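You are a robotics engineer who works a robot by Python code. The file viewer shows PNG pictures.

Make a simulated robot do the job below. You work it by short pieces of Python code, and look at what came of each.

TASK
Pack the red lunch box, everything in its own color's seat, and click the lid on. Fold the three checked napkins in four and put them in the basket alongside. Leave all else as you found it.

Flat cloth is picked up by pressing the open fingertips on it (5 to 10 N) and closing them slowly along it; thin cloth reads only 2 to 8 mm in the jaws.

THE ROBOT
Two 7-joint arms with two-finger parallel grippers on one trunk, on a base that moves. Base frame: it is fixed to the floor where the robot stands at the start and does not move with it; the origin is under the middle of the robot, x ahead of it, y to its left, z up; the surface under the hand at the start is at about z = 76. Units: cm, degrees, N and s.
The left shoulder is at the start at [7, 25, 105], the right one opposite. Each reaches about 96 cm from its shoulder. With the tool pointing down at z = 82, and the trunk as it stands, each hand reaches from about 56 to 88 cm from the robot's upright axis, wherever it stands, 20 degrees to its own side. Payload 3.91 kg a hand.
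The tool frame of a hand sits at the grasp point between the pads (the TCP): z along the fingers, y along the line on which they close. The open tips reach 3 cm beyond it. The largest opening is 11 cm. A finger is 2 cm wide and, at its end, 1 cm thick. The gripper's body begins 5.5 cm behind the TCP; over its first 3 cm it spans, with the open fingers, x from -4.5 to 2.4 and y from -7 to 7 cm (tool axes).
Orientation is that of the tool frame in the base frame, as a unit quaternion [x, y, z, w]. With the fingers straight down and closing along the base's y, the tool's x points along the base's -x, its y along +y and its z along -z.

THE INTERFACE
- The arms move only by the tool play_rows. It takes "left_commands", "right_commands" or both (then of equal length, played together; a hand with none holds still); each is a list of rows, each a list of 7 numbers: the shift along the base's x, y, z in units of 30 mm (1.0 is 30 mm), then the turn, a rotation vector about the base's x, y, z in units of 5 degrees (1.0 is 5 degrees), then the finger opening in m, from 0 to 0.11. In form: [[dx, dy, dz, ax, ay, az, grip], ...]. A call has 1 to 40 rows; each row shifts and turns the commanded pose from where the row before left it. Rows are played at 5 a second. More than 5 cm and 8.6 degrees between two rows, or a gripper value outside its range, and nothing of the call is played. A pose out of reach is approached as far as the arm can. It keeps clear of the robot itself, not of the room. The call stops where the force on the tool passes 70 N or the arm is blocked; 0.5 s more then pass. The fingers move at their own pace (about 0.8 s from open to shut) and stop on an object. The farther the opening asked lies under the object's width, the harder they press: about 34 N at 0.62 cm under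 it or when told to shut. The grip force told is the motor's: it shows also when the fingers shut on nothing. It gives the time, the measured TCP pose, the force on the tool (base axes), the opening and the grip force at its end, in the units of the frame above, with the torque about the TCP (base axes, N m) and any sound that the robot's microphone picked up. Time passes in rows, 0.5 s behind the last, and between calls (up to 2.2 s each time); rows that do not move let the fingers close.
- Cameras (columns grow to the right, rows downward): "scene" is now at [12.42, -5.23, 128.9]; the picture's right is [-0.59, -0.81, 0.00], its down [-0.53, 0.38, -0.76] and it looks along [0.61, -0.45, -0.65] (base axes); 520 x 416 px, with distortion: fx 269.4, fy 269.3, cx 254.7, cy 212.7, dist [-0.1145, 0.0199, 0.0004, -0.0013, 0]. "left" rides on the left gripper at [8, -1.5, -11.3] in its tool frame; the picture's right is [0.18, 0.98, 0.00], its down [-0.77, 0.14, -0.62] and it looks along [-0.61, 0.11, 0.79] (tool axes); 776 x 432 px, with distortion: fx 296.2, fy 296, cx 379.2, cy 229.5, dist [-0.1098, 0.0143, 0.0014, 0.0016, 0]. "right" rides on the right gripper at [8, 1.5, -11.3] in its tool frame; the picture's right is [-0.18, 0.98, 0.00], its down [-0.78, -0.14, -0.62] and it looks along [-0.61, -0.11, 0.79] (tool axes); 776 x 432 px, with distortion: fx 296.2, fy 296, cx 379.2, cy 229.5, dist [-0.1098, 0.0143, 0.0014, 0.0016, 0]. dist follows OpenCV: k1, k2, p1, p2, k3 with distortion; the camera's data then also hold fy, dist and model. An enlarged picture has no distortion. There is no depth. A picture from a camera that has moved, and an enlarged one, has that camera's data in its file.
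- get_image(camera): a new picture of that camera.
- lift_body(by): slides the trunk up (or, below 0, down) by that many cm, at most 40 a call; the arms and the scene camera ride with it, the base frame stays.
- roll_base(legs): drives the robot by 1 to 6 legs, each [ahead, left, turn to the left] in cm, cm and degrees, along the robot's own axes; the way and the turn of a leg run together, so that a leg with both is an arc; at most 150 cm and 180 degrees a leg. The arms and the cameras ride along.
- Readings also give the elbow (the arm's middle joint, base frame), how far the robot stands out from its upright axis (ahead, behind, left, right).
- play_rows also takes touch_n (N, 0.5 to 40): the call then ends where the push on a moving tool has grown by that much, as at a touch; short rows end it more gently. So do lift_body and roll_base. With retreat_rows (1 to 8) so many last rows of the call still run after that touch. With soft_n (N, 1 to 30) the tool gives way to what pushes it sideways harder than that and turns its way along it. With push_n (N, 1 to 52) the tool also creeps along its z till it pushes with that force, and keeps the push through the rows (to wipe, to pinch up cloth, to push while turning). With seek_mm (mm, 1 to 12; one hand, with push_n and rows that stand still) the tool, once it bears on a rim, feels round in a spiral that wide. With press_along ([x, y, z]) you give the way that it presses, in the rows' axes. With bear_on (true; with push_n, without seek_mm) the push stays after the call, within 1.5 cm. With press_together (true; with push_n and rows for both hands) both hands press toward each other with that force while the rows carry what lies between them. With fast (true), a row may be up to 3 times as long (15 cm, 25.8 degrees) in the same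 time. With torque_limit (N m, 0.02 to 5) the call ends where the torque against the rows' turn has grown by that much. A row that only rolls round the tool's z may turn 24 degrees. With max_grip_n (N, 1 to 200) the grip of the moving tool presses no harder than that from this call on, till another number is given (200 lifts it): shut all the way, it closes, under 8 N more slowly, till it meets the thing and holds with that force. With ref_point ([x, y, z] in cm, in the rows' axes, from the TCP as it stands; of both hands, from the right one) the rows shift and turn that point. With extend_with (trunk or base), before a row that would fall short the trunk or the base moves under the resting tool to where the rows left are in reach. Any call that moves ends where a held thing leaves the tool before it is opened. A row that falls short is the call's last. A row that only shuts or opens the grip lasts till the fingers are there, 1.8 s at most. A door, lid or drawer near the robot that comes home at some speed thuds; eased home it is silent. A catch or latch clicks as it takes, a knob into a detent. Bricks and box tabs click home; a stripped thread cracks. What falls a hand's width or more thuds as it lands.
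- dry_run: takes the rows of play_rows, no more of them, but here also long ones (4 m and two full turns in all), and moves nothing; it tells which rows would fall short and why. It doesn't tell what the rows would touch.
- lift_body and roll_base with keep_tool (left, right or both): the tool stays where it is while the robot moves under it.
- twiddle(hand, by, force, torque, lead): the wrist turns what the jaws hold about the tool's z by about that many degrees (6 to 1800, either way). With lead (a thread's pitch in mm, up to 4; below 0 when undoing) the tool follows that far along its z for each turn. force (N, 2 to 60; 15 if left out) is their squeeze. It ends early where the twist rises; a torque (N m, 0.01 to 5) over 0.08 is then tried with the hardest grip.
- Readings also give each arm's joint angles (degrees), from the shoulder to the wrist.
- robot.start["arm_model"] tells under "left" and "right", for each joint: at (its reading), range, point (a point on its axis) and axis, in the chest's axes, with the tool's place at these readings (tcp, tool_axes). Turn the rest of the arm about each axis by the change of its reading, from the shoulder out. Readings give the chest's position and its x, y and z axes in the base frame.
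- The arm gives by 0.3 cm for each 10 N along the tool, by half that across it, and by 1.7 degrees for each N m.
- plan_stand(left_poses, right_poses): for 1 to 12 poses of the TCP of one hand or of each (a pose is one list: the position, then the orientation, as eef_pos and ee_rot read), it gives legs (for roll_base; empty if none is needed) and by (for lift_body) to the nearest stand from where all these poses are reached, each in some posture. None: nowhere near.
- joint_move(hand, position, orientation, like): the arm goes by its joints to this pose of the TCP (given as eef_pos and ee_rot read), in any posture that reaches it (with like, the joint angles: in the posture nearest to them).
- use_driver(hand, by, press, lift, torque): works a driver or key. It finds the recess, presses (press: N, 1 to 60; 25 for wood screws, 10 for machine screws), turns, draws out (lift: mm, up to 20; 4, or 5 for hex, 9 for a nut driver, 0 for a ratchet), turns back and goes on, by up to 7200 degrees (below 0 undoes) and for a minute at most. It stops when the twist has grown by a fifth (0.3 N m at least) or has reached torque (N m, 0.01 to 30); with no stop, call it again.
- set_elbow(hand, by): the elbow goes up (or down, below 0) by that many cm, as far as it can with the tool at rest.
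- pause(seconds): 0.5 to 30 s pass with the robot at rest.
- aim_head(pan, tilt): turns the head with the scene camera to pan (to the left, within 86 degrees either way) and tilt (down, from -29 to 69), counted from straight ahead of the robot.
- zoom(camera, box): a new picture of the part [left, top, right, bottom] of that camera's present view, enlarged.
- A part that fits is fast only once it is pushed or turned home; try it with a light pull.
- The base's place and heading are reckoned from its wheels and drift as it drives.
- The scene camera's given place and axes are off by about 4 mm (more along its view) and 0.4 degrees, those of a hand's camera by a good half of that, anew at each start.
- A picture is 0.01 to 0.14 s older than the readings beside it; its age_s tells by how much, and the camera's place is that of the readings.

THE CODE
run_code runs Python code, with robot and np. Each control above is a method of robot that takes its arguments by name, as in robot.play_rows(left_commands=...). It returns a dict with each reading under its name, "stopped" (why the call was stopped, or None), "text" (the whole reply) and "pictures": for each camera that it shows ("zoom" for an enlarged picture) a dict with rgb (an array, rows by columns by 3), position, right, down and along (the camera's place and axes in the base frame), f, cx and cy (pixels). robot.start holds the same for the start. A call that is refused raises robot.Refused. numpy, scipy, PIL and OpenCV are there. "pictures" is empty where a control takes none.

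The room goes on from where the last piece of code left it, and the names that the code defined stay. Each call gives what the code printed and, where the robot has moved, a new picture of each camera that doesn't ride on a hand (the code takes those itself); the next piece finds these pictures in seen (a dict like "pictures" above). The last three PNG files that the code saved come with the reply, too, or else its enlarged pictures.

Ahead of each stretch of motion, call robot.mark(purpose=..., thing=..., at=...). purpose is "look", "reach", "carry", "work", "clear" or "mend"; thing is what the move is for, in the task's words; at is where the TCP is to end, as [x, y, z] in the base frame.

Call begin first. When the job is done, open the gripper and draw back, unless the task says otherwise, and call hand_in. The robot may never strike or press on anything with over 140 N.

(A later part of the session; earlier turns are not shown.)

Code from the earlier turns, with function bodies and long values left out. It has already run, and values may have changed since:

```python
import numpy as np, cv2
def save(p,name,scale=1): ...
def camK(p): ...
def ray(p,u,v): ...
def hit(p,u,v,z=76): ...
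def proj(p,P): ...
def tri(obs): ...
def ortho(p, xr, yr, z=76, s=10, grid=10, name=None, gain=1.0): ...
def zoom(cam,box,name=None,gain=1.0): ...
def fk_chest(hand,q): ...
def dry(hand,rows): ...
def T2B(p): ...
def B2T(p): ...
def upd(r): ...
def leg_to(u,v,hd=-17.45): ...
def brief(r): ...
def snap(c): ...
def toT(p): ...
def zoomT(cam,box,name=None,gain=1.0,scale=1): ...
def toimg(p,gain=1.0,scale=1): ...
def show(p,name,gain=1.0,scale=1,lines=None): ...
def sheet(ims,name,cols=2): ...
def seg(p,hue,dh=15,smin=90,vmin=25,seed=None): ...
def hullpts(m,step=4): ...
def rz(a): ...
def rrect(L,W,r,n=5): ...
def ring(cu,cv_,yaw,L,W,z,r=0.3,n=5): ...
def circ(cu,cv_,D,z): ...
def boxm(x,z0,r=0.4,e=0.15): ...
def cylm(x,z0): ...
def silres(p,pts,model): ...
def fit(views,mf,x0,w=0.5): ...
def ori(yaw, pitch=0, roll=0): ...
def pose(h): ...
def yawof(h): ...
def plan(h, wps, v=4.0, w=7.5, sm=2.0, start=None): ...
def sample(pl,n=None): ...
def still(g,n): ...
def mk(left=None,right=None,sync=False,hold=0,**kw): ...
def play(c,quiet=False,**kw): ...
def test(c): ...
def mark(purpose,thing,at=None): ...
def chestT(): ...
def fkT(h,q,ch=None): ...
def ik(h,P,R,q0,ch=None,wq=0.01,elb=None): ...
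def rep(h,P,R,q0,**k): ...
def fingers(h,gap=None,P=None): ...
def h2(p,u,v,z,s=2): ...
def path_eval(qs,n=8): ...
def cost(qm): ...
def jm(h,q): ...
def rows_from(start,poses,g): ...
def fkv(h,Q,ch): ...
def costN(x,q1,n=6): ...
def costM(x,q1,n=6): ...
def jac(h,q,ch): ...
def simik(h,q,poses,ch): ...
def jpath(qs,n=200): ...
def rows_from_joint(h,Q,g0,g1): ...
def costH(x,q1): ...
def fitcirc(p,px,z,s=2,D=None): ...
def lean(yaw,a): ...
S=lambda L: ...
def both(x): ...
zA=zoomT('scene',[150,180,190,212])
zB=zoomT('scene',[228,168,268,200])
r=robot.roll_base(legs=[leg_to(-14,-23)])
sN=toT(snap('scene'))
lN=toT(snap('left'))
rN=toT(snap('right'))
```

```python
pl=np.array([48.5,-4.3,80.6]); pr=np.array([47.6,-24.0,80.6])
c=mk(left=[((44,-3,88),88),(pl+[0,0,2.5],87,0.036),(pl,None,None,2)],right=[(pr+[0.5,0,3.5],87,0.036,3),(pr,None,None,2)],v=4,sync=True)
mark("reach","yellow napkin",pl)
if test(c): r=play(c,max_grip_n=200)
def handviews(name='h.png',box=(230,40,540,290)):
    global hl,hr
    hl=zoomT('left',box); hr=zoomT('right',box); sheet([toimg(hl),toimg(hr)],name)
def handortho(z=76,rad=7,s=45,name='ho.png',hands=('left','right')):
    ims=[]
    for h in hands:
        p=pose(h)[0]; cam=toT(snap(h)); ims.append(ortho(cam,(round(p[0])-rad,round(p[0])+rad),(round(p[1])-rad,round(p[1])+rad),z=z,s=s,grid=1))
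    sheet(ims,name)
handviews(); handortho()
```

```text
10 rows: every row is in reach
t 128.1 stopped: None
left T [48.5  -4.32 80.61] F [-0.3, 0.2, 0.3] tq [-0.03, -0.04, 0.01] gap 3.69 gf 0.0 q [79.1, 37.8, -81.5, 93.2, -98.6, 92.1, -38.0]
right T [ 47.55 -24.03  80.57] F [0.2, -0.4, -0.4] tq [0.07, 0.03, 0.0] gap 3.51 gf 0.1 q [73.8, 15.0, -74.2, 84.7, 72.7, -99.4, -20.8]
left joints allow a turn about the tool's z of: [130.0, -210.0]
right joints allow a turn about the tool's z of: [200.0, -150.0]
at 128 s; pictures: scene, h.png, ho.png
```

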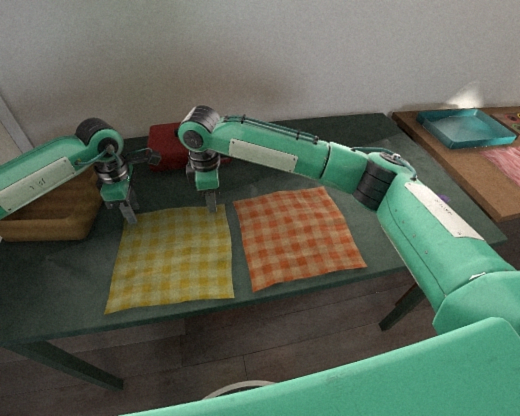

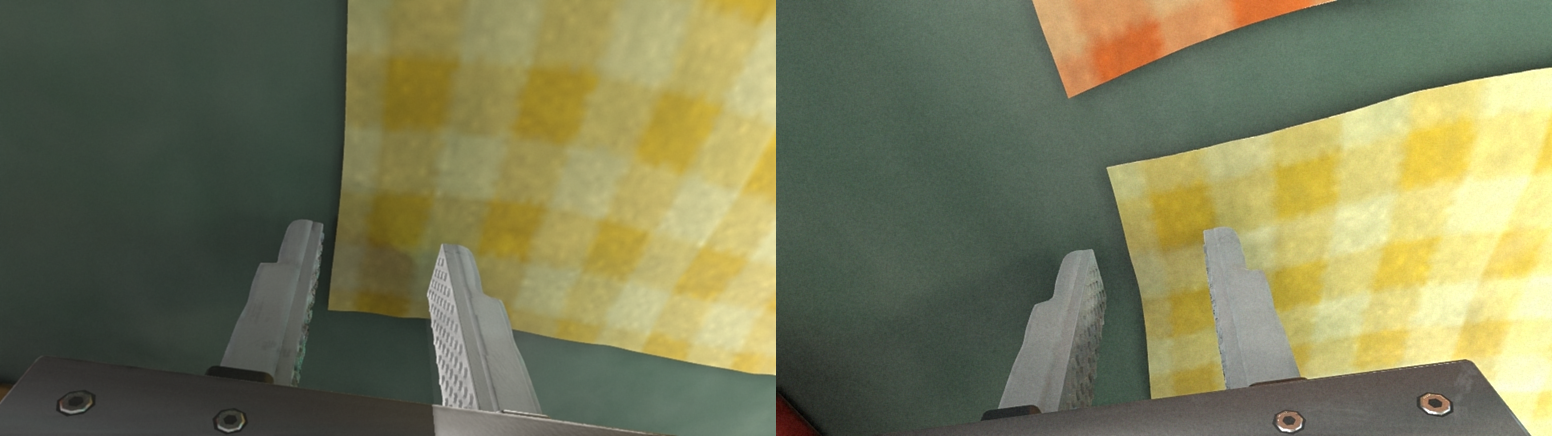

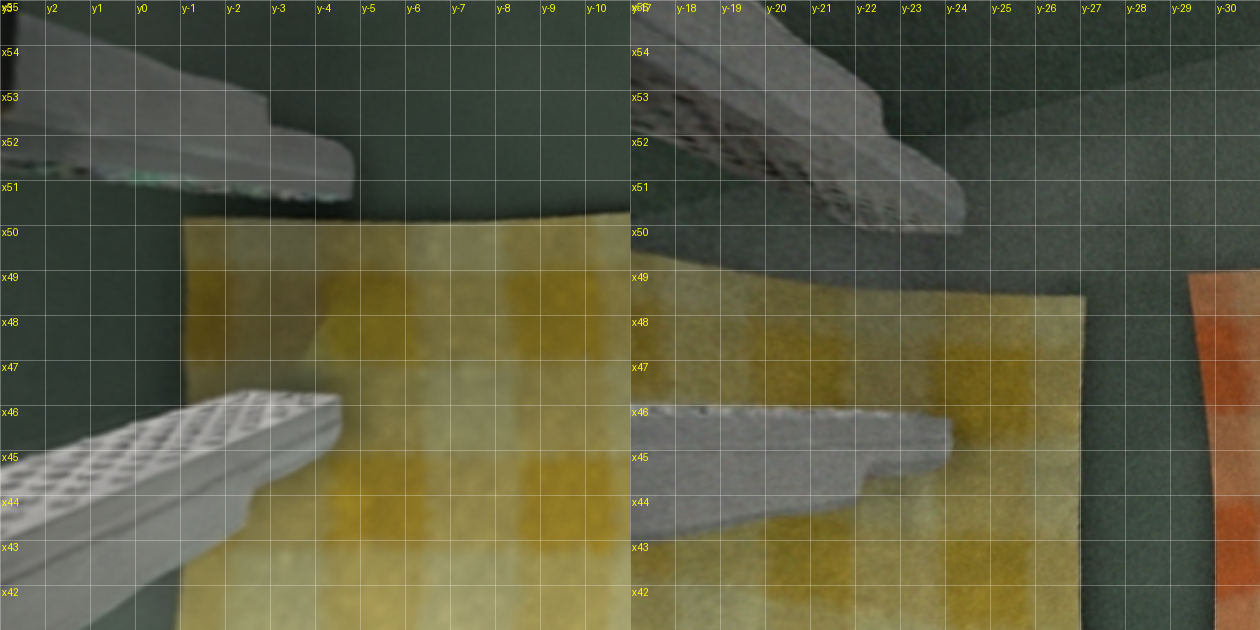

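```python
def pinch_rows(h,target,g0,nwait=6,step=0.005):
    p=pose(h)[0]; d=T2B([target[0]-p[0],target[1]-p[1],0])/3
    dz=(target[2]-p[2])/3 if len(target)>2 else 0
    rows=[[d[0]/2,d[1]/2,dz/2,0,0,0,g0]]*2+still(g0,nwait)
    for g in np.arange(g0-step,0.004,-step): rows+=still(g,1)
    return [[float(x) for x in r_] for r_ in rows+still(0,3)]
mark("work","yellow napkin",(47.75,-4.3,78.9))
c={'left_commands':pinch_rows('left',(47.75,-4.3,80.0),0.036),'right_commands':pinch_rows('right',(46.15,-24.0,80.0),0.036)}
r=play(c,push_n=7)
handviews(box=(280,90,490,250)); zs=zoomT('scene',[90,170,270,320],'s.png',1.3,2)
```

```text
t 133.2 stopped: None
left T [47.68 -4.36 79.15] F [-0.8, -0.5, 8.1] tq [-0.04, -0.04, 0.01] gap 0.18 gf 34.2 q [77.8, 38.2, -82.0, 94.3, -99.6, 90.9, -37.7]
right T [ 46.11 -23.98  79.19] F [-1.0, 0.9, 7.3] tq [0.07, 0.03, 0.03] gap 0.21 gf 32.9 q [72.2, 15.6, -74.8, 87.0, 71.7, -98.8, -19.2]
left joints allow a turn about the tool's z of: [130.0, -210.0]
right joints allow a turn about the tool's z of: [200.0, -150.0]
at 133 s; pictures: scene, h.png, s.png
```

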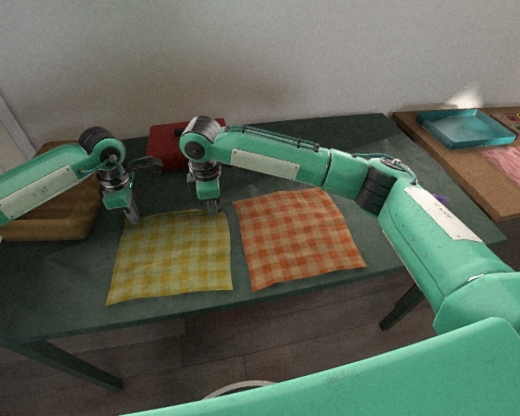

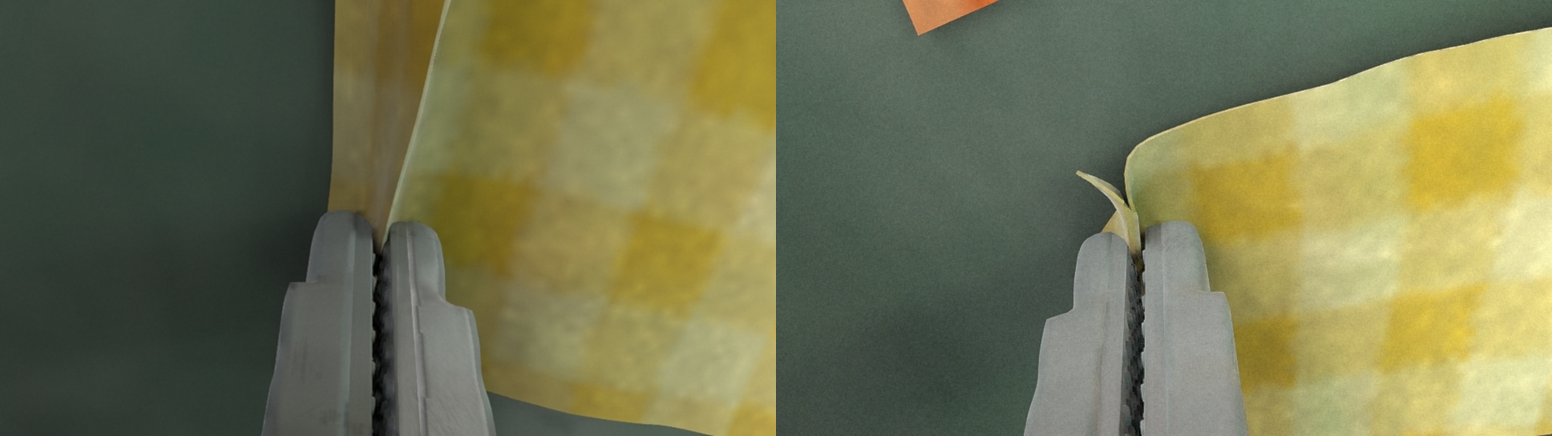

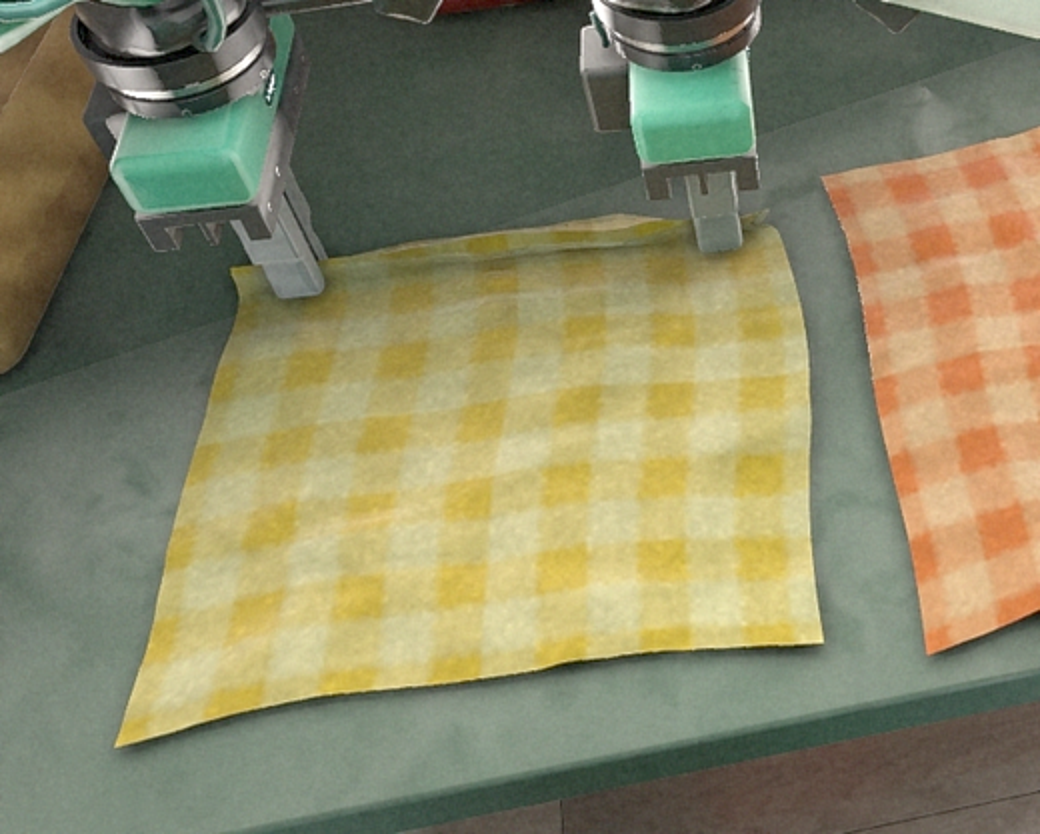

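```python
NL=h2(zs,115,747,76.0); NR=h2(zs,824,644,76.0); print(NL.round(2),NR.round(2))
def arc(p0,p1,H,n=10):
    out=[]
    for a in np.linspace(0,np.pi,n+1)[1:]:
        s=(1-np.cos(a))/2; q=p0+(p1-p0)*s; q[2]+=H*np.sin(a); out.append((q,))
    return out
pl=pose('left')[0]; pr=pose('right')[0]
tl=np.array([NL[0]+4.15+0.1,NL[1]-3.2,80.6]); tr=np.array([NR[0]+4.15-0.1,NR[1]+3.1,80.6]); print(tl,tr,np.linalg.norm(pl-pr),np.linalg.norm(tl-tr))
d=np.linalg.norm(pl-pr)-np.linalg.norm(tl-tr); tl[1]+=d/2; tr[1]-=d/2
c=mk(left=arc(pl,tl,6.8),right=arc(pr,tr,6.8),v=1.8,sync=True)
mark("work","yellow napkin",tl)
if test(c): r=play(c)
handviews(box=(200,0,580,290)); zs=zoomT('scene',[80,190,270,340],'s.png',1.3,2)
```

```text
[25.4   0.56 76.  ] [ 24.   -25.63  76.  ]
[29.65333543 -2.64124033 80.6       ] [ 28.04502168 -22.53084922  80.6       ] 19.676473261232566 19.95452868036796
16 rows: every row is in reach
t 136.8 stopped: None
left T [29.63 -2.76 80.29] F [-0.5, -1.2, 0.2] tq [-0.07, -0.01, 0.01] gap 0.18 gf 33.8 q [74.4, 52.7, -81.1, 128.5, -99.7, 92.8, -18.1]
right T [ 28.12 -22.36  80.31] F [0.4, 1.0, -0.2] tq [0.09, -0.02, 0.02] gap 0.21 gf 32.8 q [77.6, 18.9, -85.9, 116.9, 79.4, -95.3, 10.2]
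left joints allow a turn about the tool's z of: [150.0, -190.0]
right joints allow a turn about the tool's z of: [170.0, -180.0]
at 137 s; pictures: scene, h.png, s.png
```

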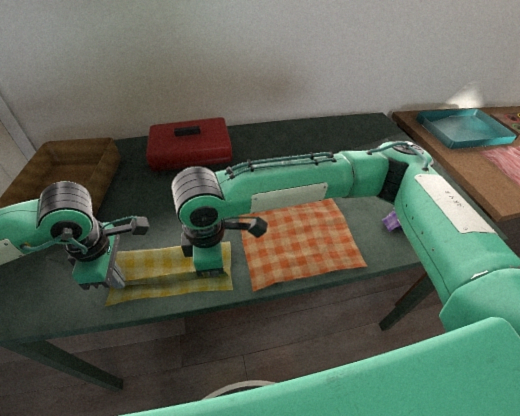

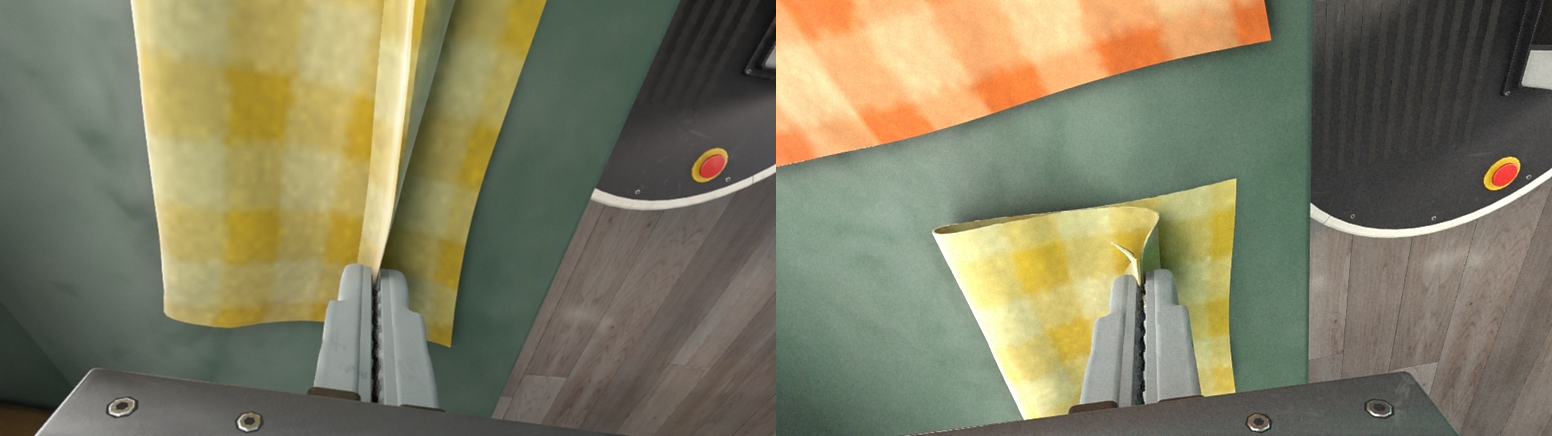

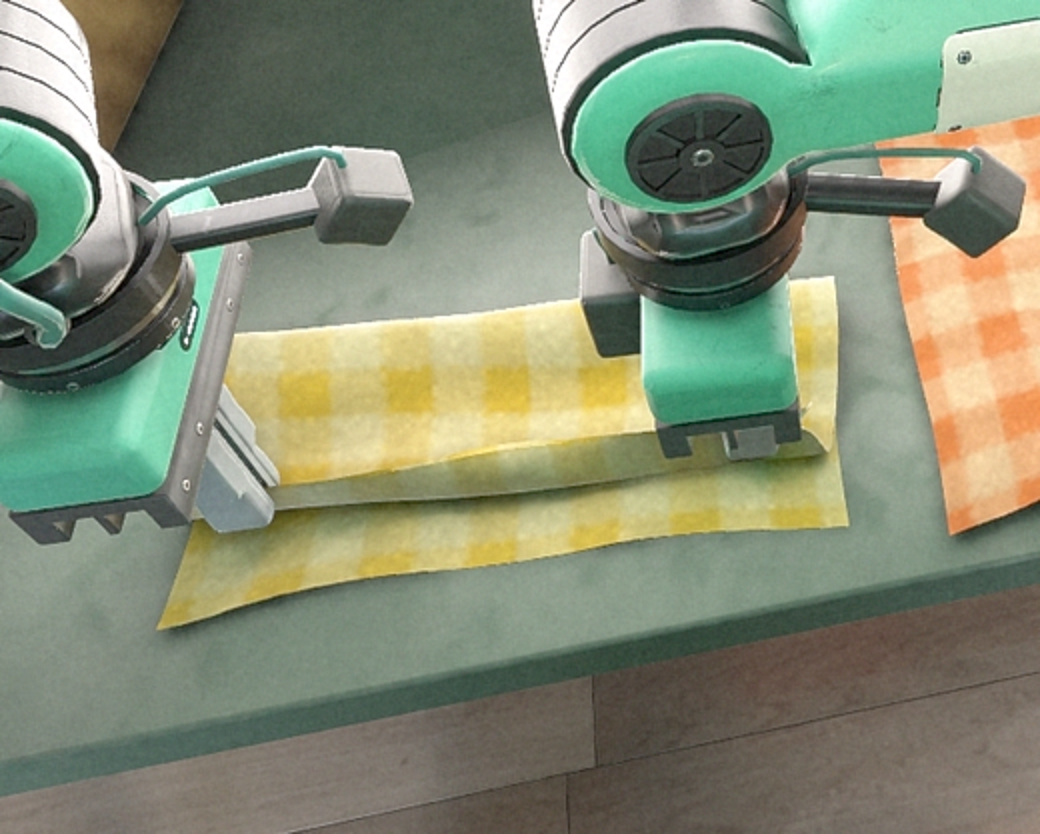

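```python
def rel_rows(dirv,stroke=4.6,up=6):
    d=np.array([dirv[0],dirv[1],0.]); rows=still(0.014,1)
    for s,z,g in[(0.6,0,0.022),(0.9,0,0.028),(1.1,0,0.028),(1.1,0.1,0.028),(stroke-3.7,0.6,0.028),(0.3,1.6,0.03),(0,2.2,0.033),(0,up-4.5,0.036)]:
        q=T2B(d*s+[0,0,z])/3; rows.append([float(q[0]),float(q[1]),float(q[2]),0,0,0,g])
    return rows
mark("clear","yellow napkin",pose('left')[0]+[-4.9,0,6])
r=play({'left_commands':rel_rows((-1,0.05)),'right_commands':rel_rows((-1,0.05))})
handviews(box=(130,0,580,290)); zs=zoomT('scene',[80,190,270,340],'s.png',1.3,2)
```

```text
t 139.3 stopped: None
left T [24.77 -2.47 86.25] F [-0.3, 0.1, 0.0] tq [-0.01, -0.05, 0.01] gap 3.59 gf 0.0 q [79.2, 55.1, -76.7, 137.1, -91.1, 97.3, -11.6]
right T [ 23.23 -22.18  86.29] F [0.1, -0.4, -0.5] tq [0.07, 0.01, 0.0] gap 3.64 gf 0.0 q [81.2, 16.6, -81.0, 123.9, 86.5, -100.1, 19.4]
left joints allow a turn about the tool's z of: [160.0, -180.0]
right joints allow a turn about the tool's z of: [150.0, -190.0]
at 139 s; pictures: scene, h.png, s.png
```

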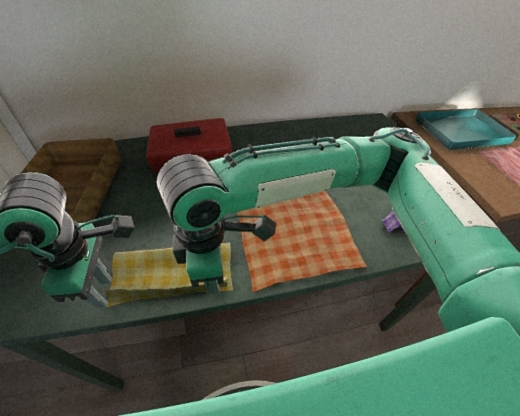

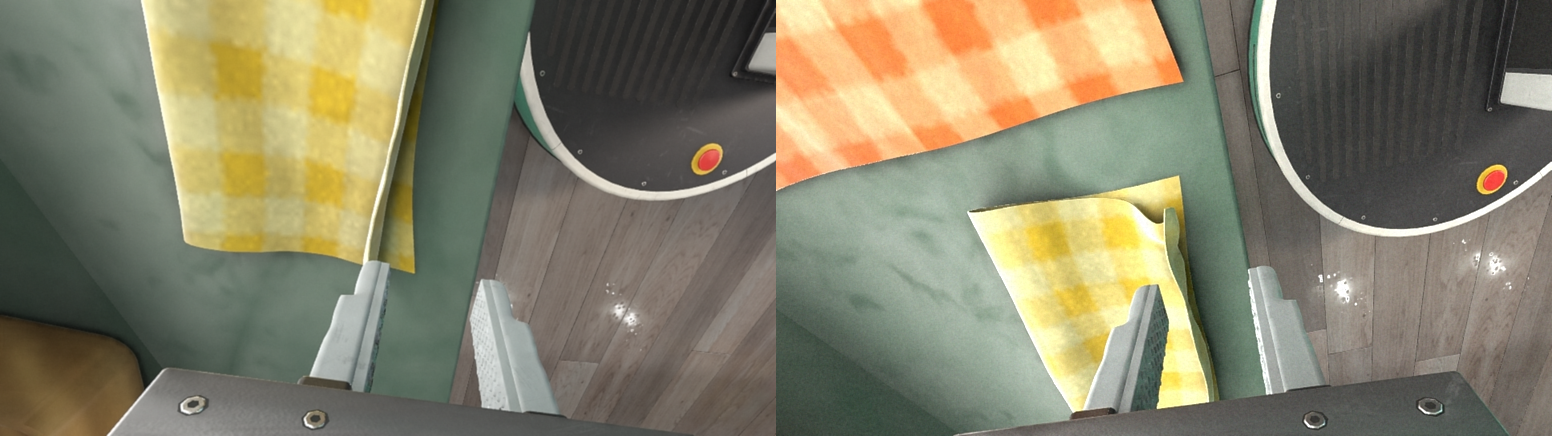

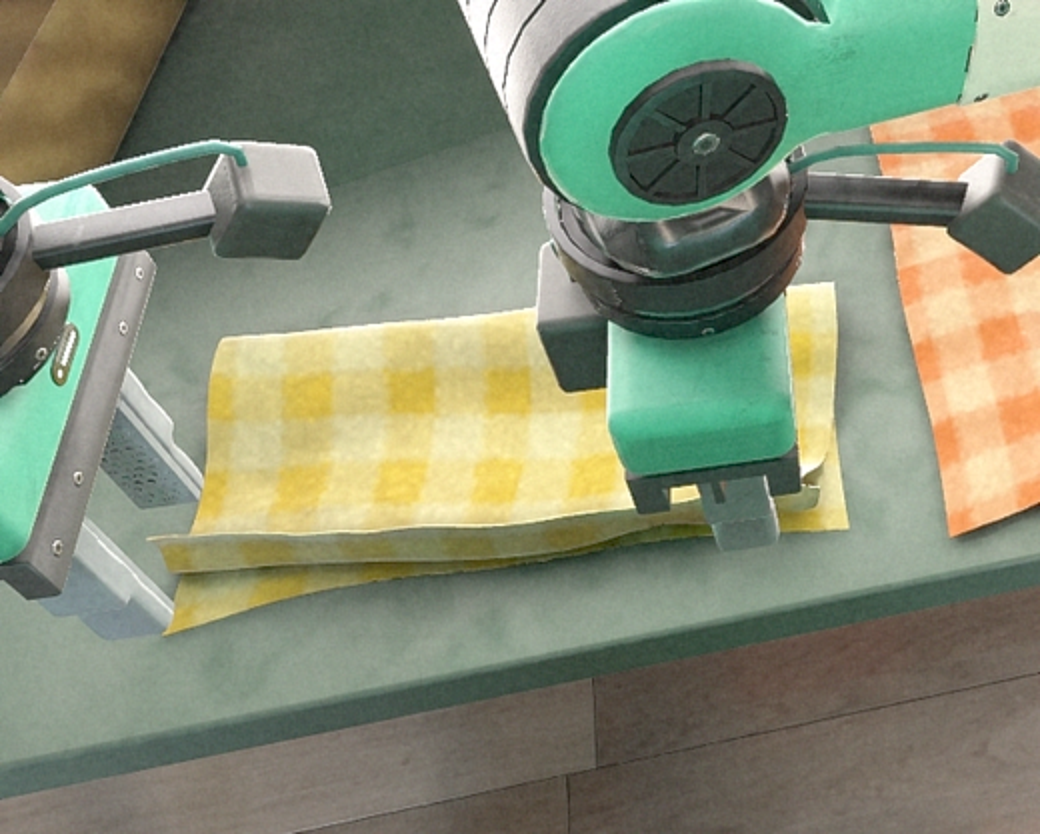

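```python
a=zoomT('right',[290,90,450,230],'a.png',1,2); b=zoomT('left',[290,90,450,230],'b.png',1,1.5)
c_=zoomT('scene',[95,270,175,320],'c.png',1.2,2)
```

```text
at 139 s; pictures: a.png, b.png, c.png
```

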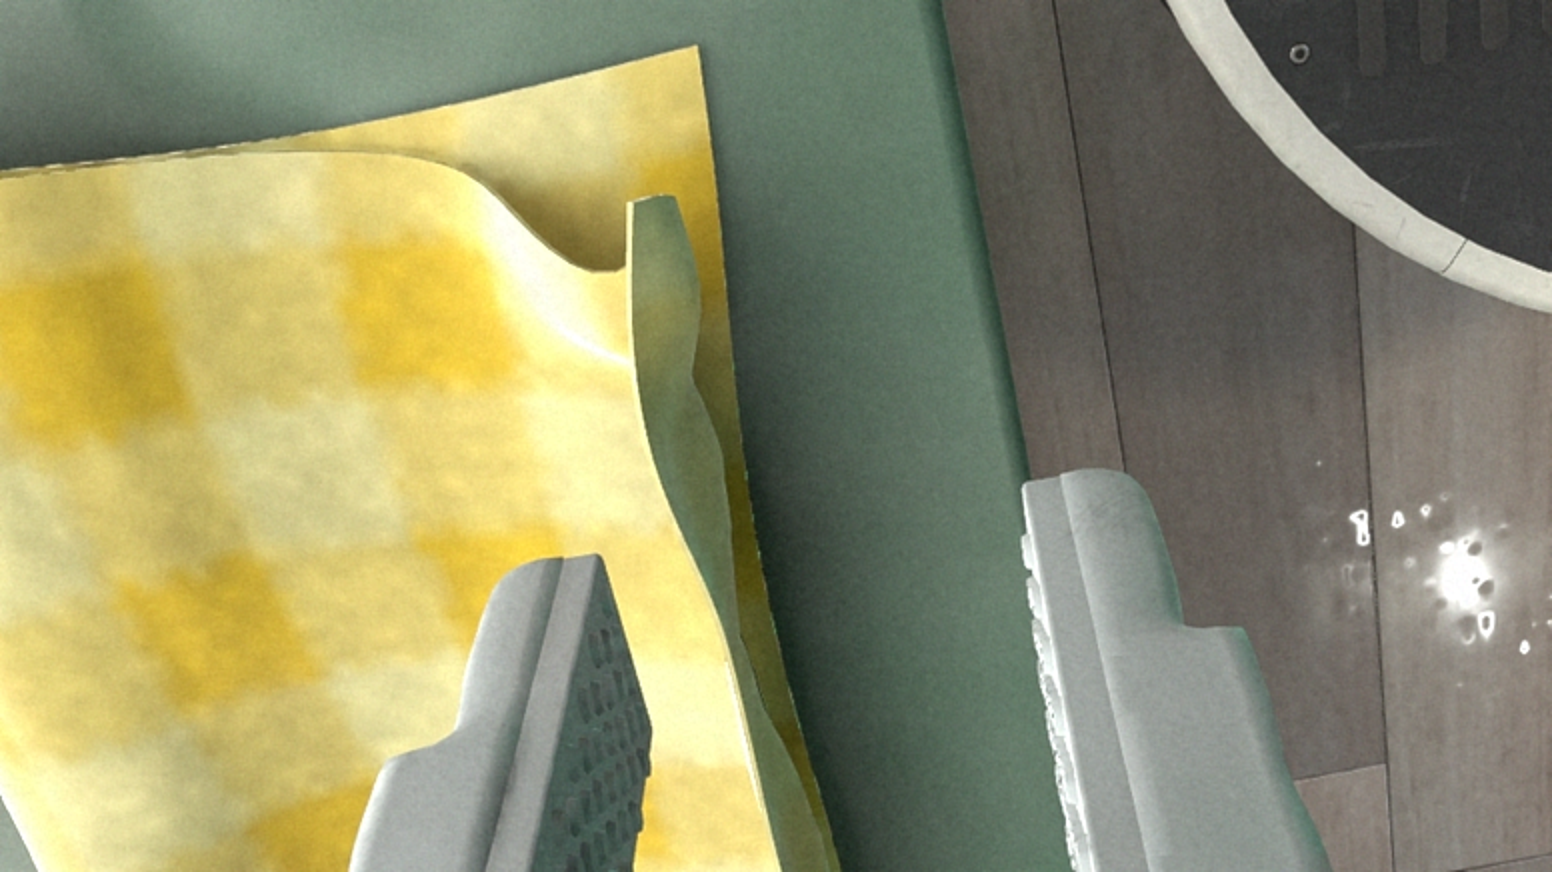

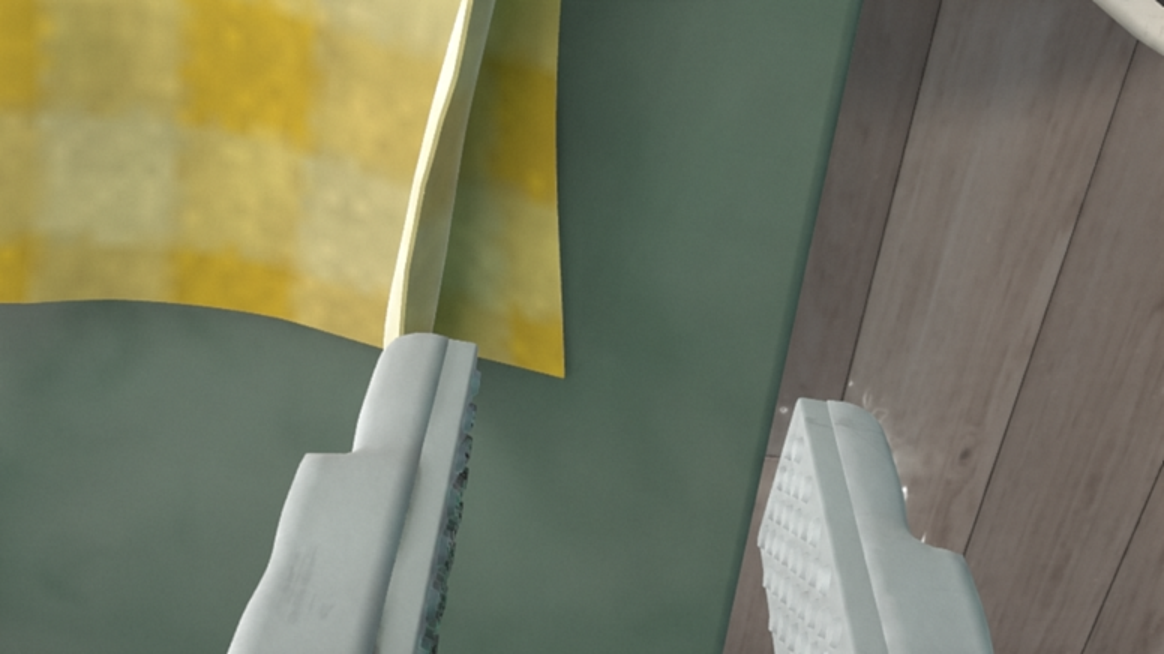

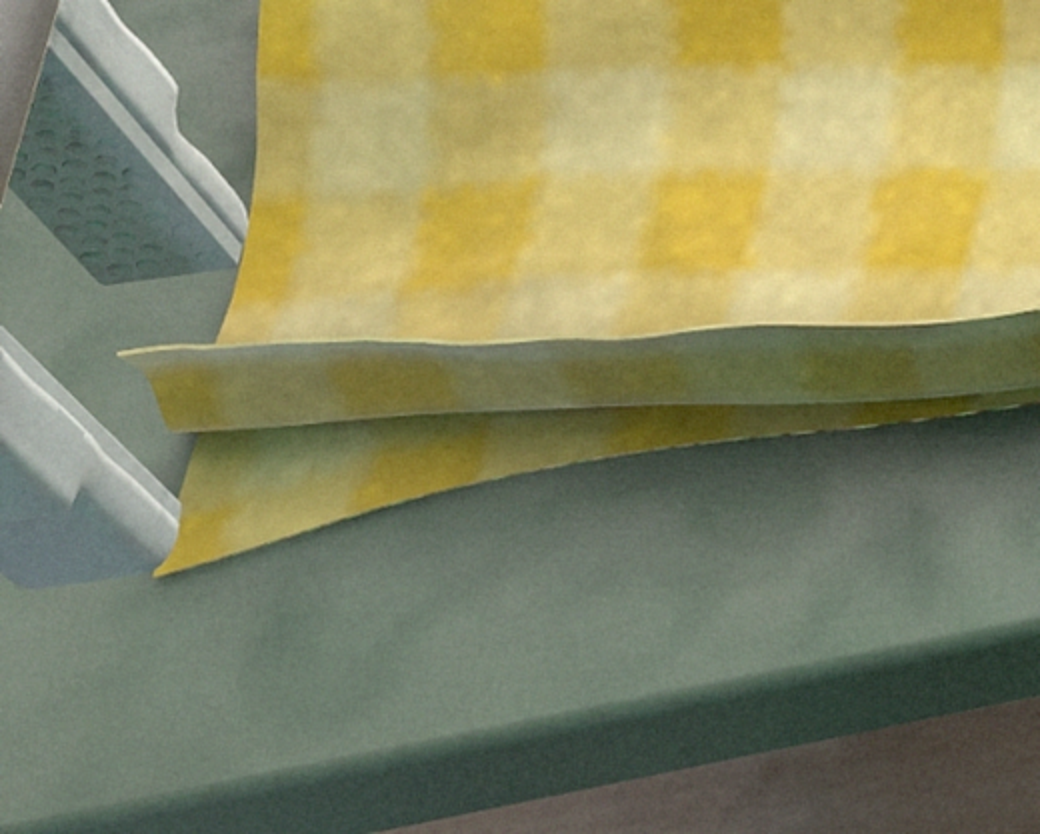

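```python
for u,v in[(170,431),(400,416),(700,405),(1000,390)]: print('hinge',h2(c_,u,v,76.5).round(2))
for u,v in[(120,353),(400,340),(700,330),(1000,316)]: print('top',h2(c_,u,v,78.5).round(2))
for u,v in[(440,560),(560,548),(650,530)]: print('hinge',h2(zs,u,v,76.5).round(2))
for u,v in[(700,290),(720,470),(765,710),(830,860)]: print('right cam hinge',h2(a,u,v,76.8).round(2))
for u,v in[(630,205),(650,450),(725,660),(765,860)]: print('right cam top',h2(a,u,v,78.6).round(2))
for u,v in[(490,10),(436,330)]: print('left cam hinge',h2(b,u,v,76.8,1.5).round(2))
sN=toT(snap('scene')); ortho(zs,(18,44),(-32,6),z=76.2,s=30,grid=2,name='o.png',gain=1.2)
```

```text
hinge [27.28  0.33 76.5 ]
hinge [26.76 -3.4  76.5 ]
hinge [25.92 -8.31 76.5 ]
hinge [ 25.14 -13.25  76.5 ]
top [27.74  0.37 78.5 ]
top [27.03 -4.08 78.5 ]
top [26.19 -8.88 78.5 ]
top [ 25.43 -13.7   78.5 ]
hinge [25.67 -9.83 76.5 ]
hinge [ 25.2 -14.4  76.5]
hinge [ 25.23 -17.89  76.5 ]
right cam hinge [ 24.55 -23.2   76.8 ]
right cam hinge [ 24.95 -20.93  76.8 ]
right cam hinge [ 25.32 -17.32  76.8 ]
right cam hinge [ 25.06 -14.56  76.8 ]
right cam top [ 24.73 -24.83  78.6 ]
right cam top [ 25.34 -22.15  78.6 ]
right cam top [ 25.27 -19.26  78.6 ]
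right cam top [ 25.59 -16.11  78.6 ]
left cam hinge [27.21 -5.86 76.8 ]
left cam hinge [27.78 -0.82 76.8 ]
at 139 s; pictures: o.png
```

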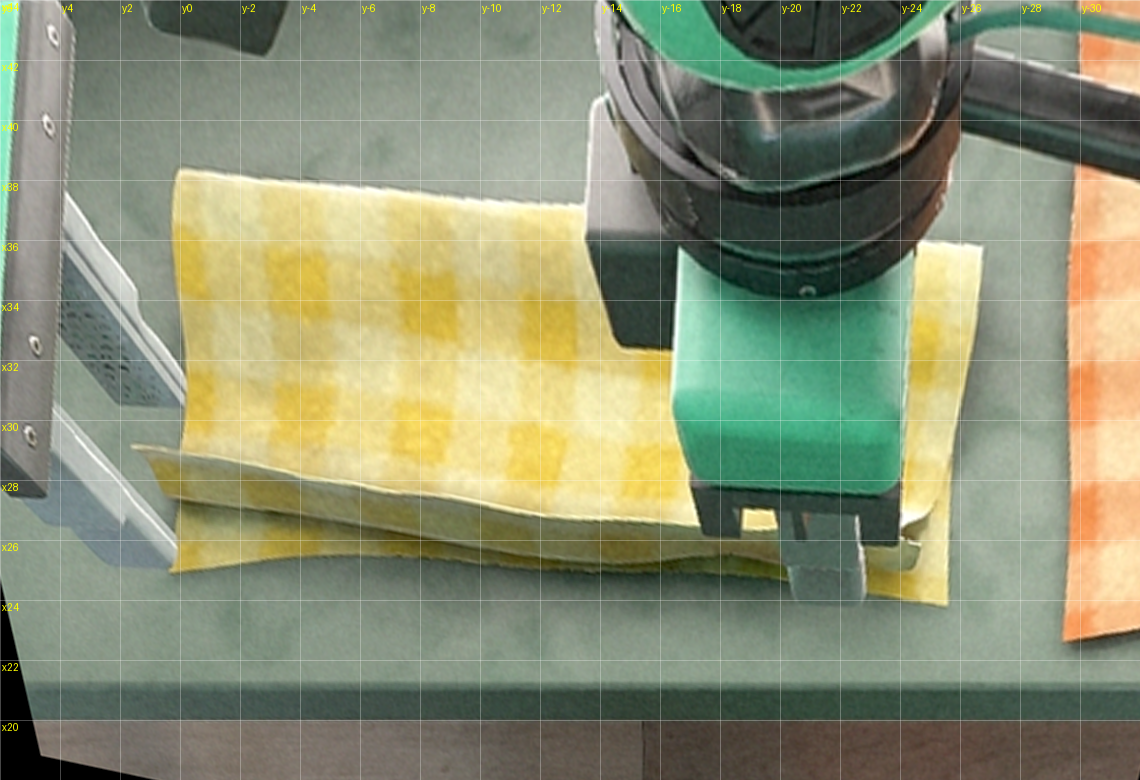

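```python
def smooth_wps(u,v,yaw):
    return [((u+2.6,v,84),yaw,0.07),((u+1.7,v,81.4),None,None,2),((u+0.3,v,80.4),None,None,0.9),((u-0.5,v,79.6),None,None,0.7)]
c=mk(left=smooth_wps(27.0,-4.2,171),right=smooth_wps(25.0,-20.8,176),sync=True,w=8.4)
mark("work","yellow napkin",(26.5,-4.2,79.3))
if test(c):
    r=play(c)
    r=play({'left_commands':still(0.07,5),'right_commands':still(0.07,5)},push_n=5)
handviews(box=(130,0,630,290)); zs=zoomT('scene',[80,190,270,340],'s.png',1.3,2)
```

```text
18 rows: every row is in reach
t 143.6 stopped: None
left T [26.49 -4.28 79.56] F [0.1, 0.1, 0.2] tq [-0.02, 0.0, 0.01] gap 6.76 gf 0.0 q [72.7, 51.3, -81.8, 132.9, -101.5, 93.5, 71.5]
right T [ 24.51 -20.79  79.6 ] F [0.0, -0.3, -0.4] tq [0.05, 0.0, 0.0] gap 6.94 gf 0.0 q [78.5, 15.9, -89.1, 119.8, 79.3, -93.5, -72.7]
left joints allow a turn about the tool's z of: [240.0, -100.0]
right joints allow a turn about the tool's z of: [250.0, -100.0]
t 145.4 stopped: None
left T [26.43 -4.29 79.2 ] F [0.0, -0.2, 5.0] tq [0.0, -0.04, 0.0] gap 6.94 gf 0.1 q [72.2, 51.2, -82.1, 132.8, -102.3, 93.3, 71.6]
right T [ 24.48 -20.79  79.21] F [-0.7, -0.4, 4.4] tq [0.2, -0.03, 0.01] gap 6.94 gf 0.0 q [78.1, 16.1, -89.4, 119.8, 78.7, -93.0, -72.9]
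left joints allow a turn about the tool's z of: [240.0, -100.0]
right joints allow a turn about the tool's z of: [250.0, -100.0]
at 145 s; pictures: scene, h.png, s.png
```

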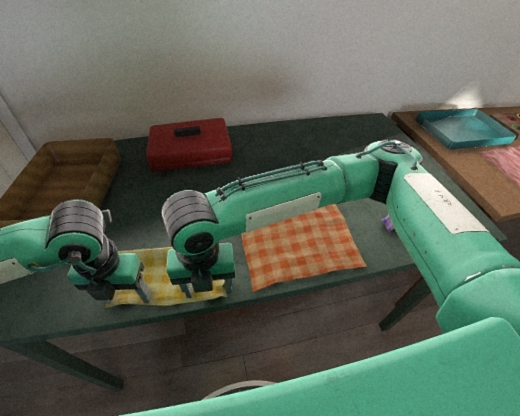

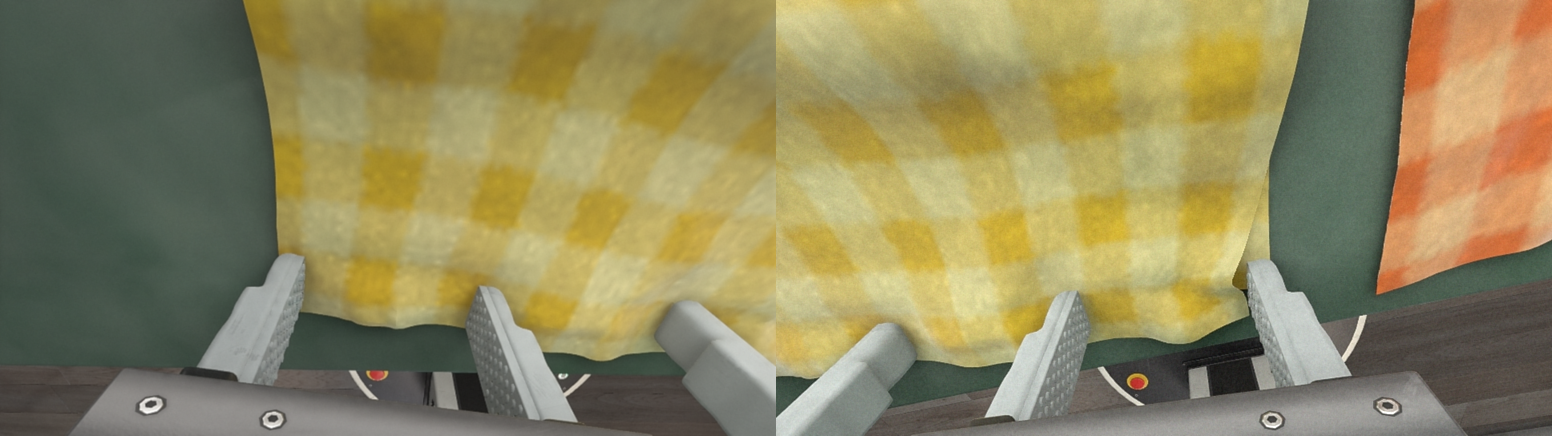

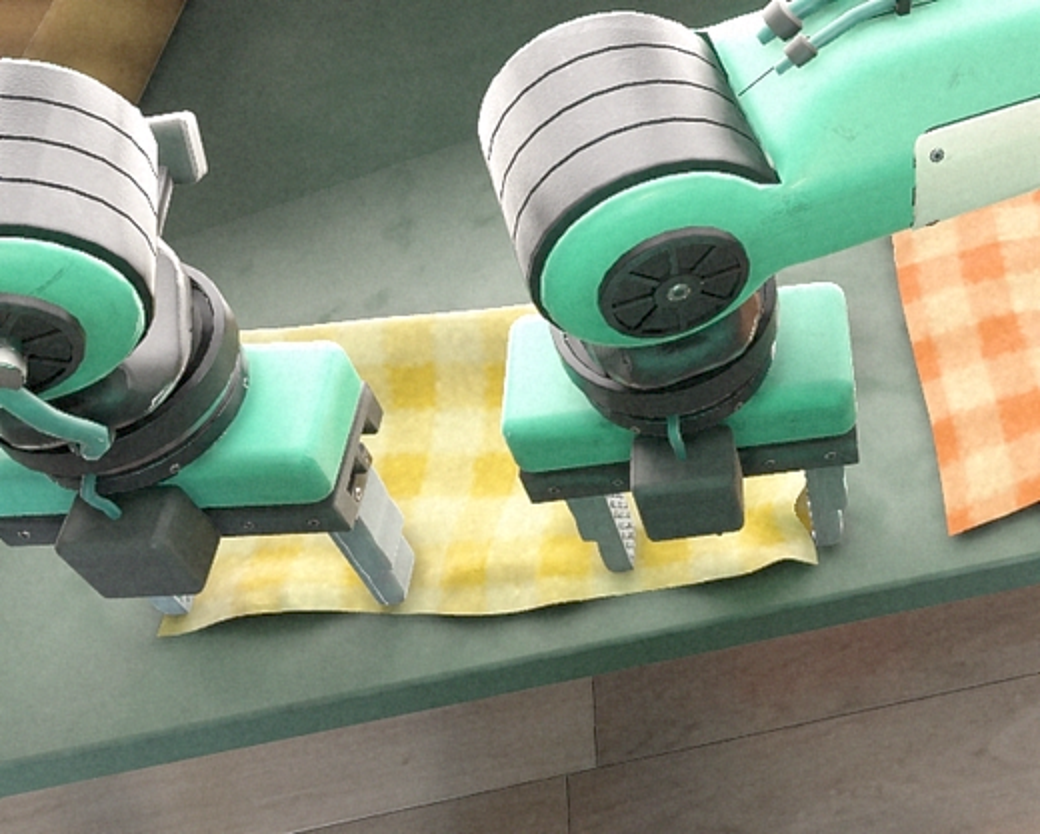

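```python
pl=pose('left')[0]; pr=pose('right')[0]
c=mk(left=[(pl+[0,0,3.5],None,None,2),((31.6,-2.1,82.5),176,0.036,2.5),((31.6,-2.1,81.2),None,None,2)],right=[(pr+[0,0,4],None,None,2),((32,-32,88),150),((47,-51,87),90,0.036)])
mark("reach","yellow napkin",(31.6,-2.1,81.2))
if test(c): r=play(c)
hl=zoomT('left',(130,0,630,290),'h.png',1,1.5); zs=zoomT('scene',[80,190,270,340],'s.png',1.3,2)
ortho(toT(snap('left')),(20,42),(-28,4),z=76.2,s=35,grid=1,name='o.png')
```

```text
16 rows: every row is in reach
t 149.6 stopped: None
left T [31.62 -2.11 80.98] F [-0.2, 0.3, 0.2] tq [-0.05, -0.02, 0.0] gap 3.61 gf 0.0 q [74.0, 52.6, -79.0, 125.4, -99.0, 93.9, 67.3]
right T [ 47.03 -50.95  86.81] F [0.1, -0.2, -0.4] tq [0.04, 0.01, -0.01] gap 3.56 gf 0.0 q [83.5, 48.5, -78.8, 97.0, 86.5, -96.6, -42.2]
left joints allow a turn about the tool's z of: [240.0, -100.0]
right joints allow a turn about the tool's z of: [210.0, -130.0]
at 150 s; pictures: scene, h.png, s.png, o.png
```

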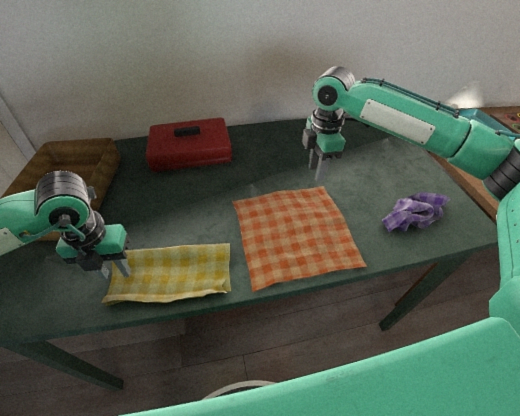

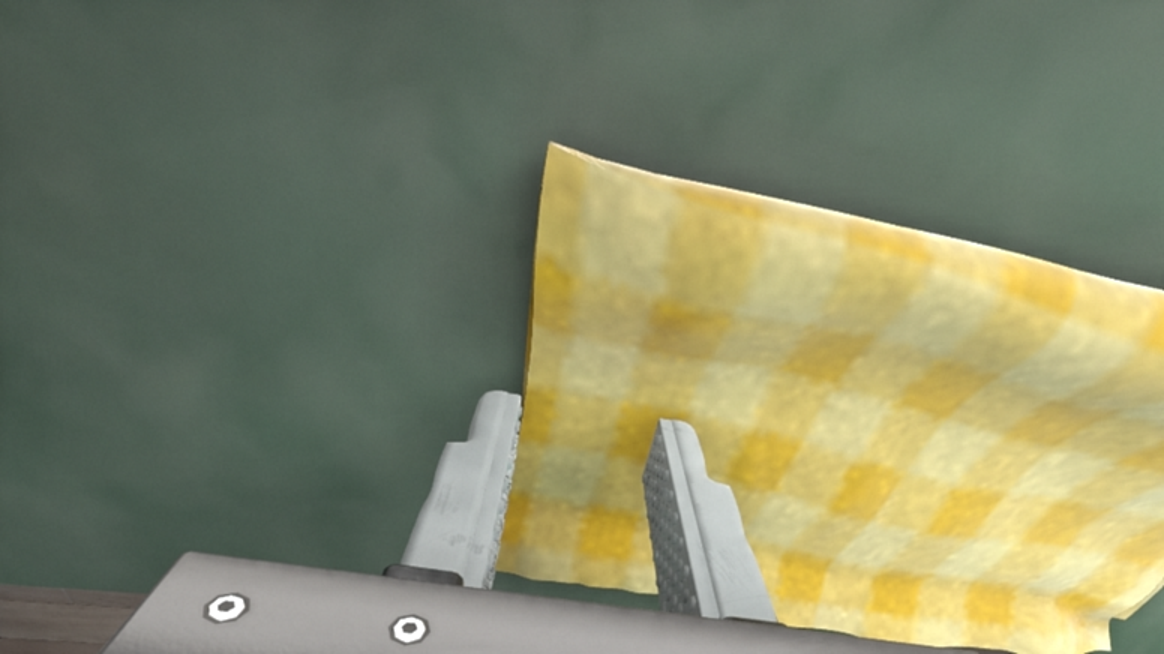

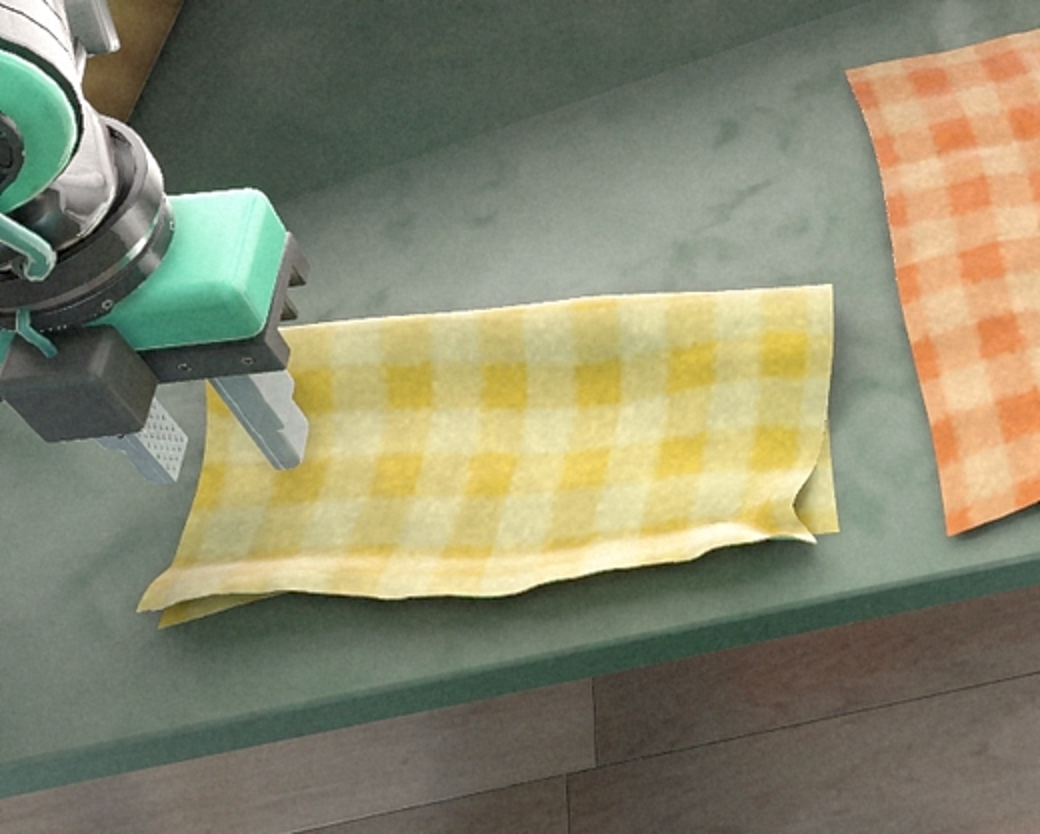

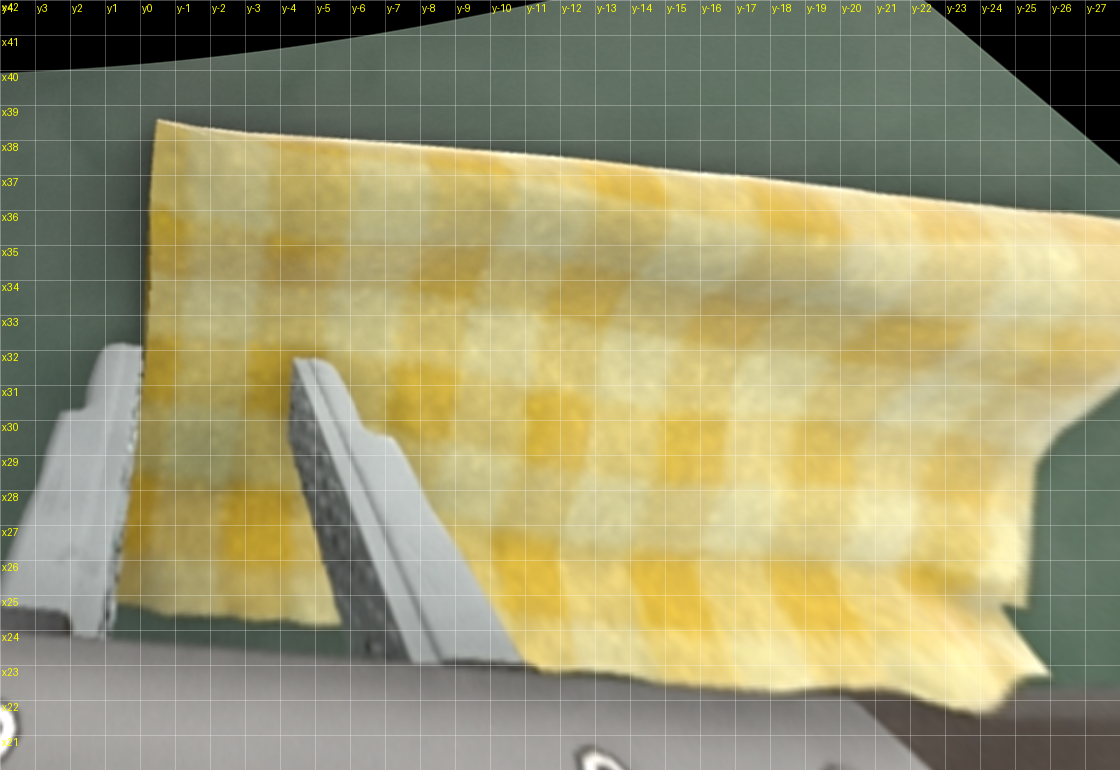

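```python
mark("work","yellow napkin",(31.7,-2.35,79.2))
r=play({'left_commands':pinch_rows('left',(31.7,-2.35,80.0),0.036)},push_n=8)
hl=zoomT('left',(250,40,560,290),'h.png',1,1.5); zs=zoomT('scene',[80,190,270,340],'s.png',1.3,2)
```

```text
t 154.6 stopped: None
left T [31.74 -2.46 79.21] F [-0.8, 1.4, 9.7] tq [0.0, -0.02, 0.01] gap 0.18 gf 31.5 q [72.3, 51.7, -80.0, 124.4, -101.2, 93.1, 67.3]
right T [ 46.97 -50.93  86.75] F [0.0, 0.1, -0.5] tq [-0.01, 0.0, -0.01] gap 3.56 gf 0.0 q [83.4, 48.5, -78.8, 97.0, 86.4, -96.5, -42.2]
left joints allow a turn about the tool's z of: [240.0, -100.0]
at 155 s; pictures: scene, h.png, s.png
```

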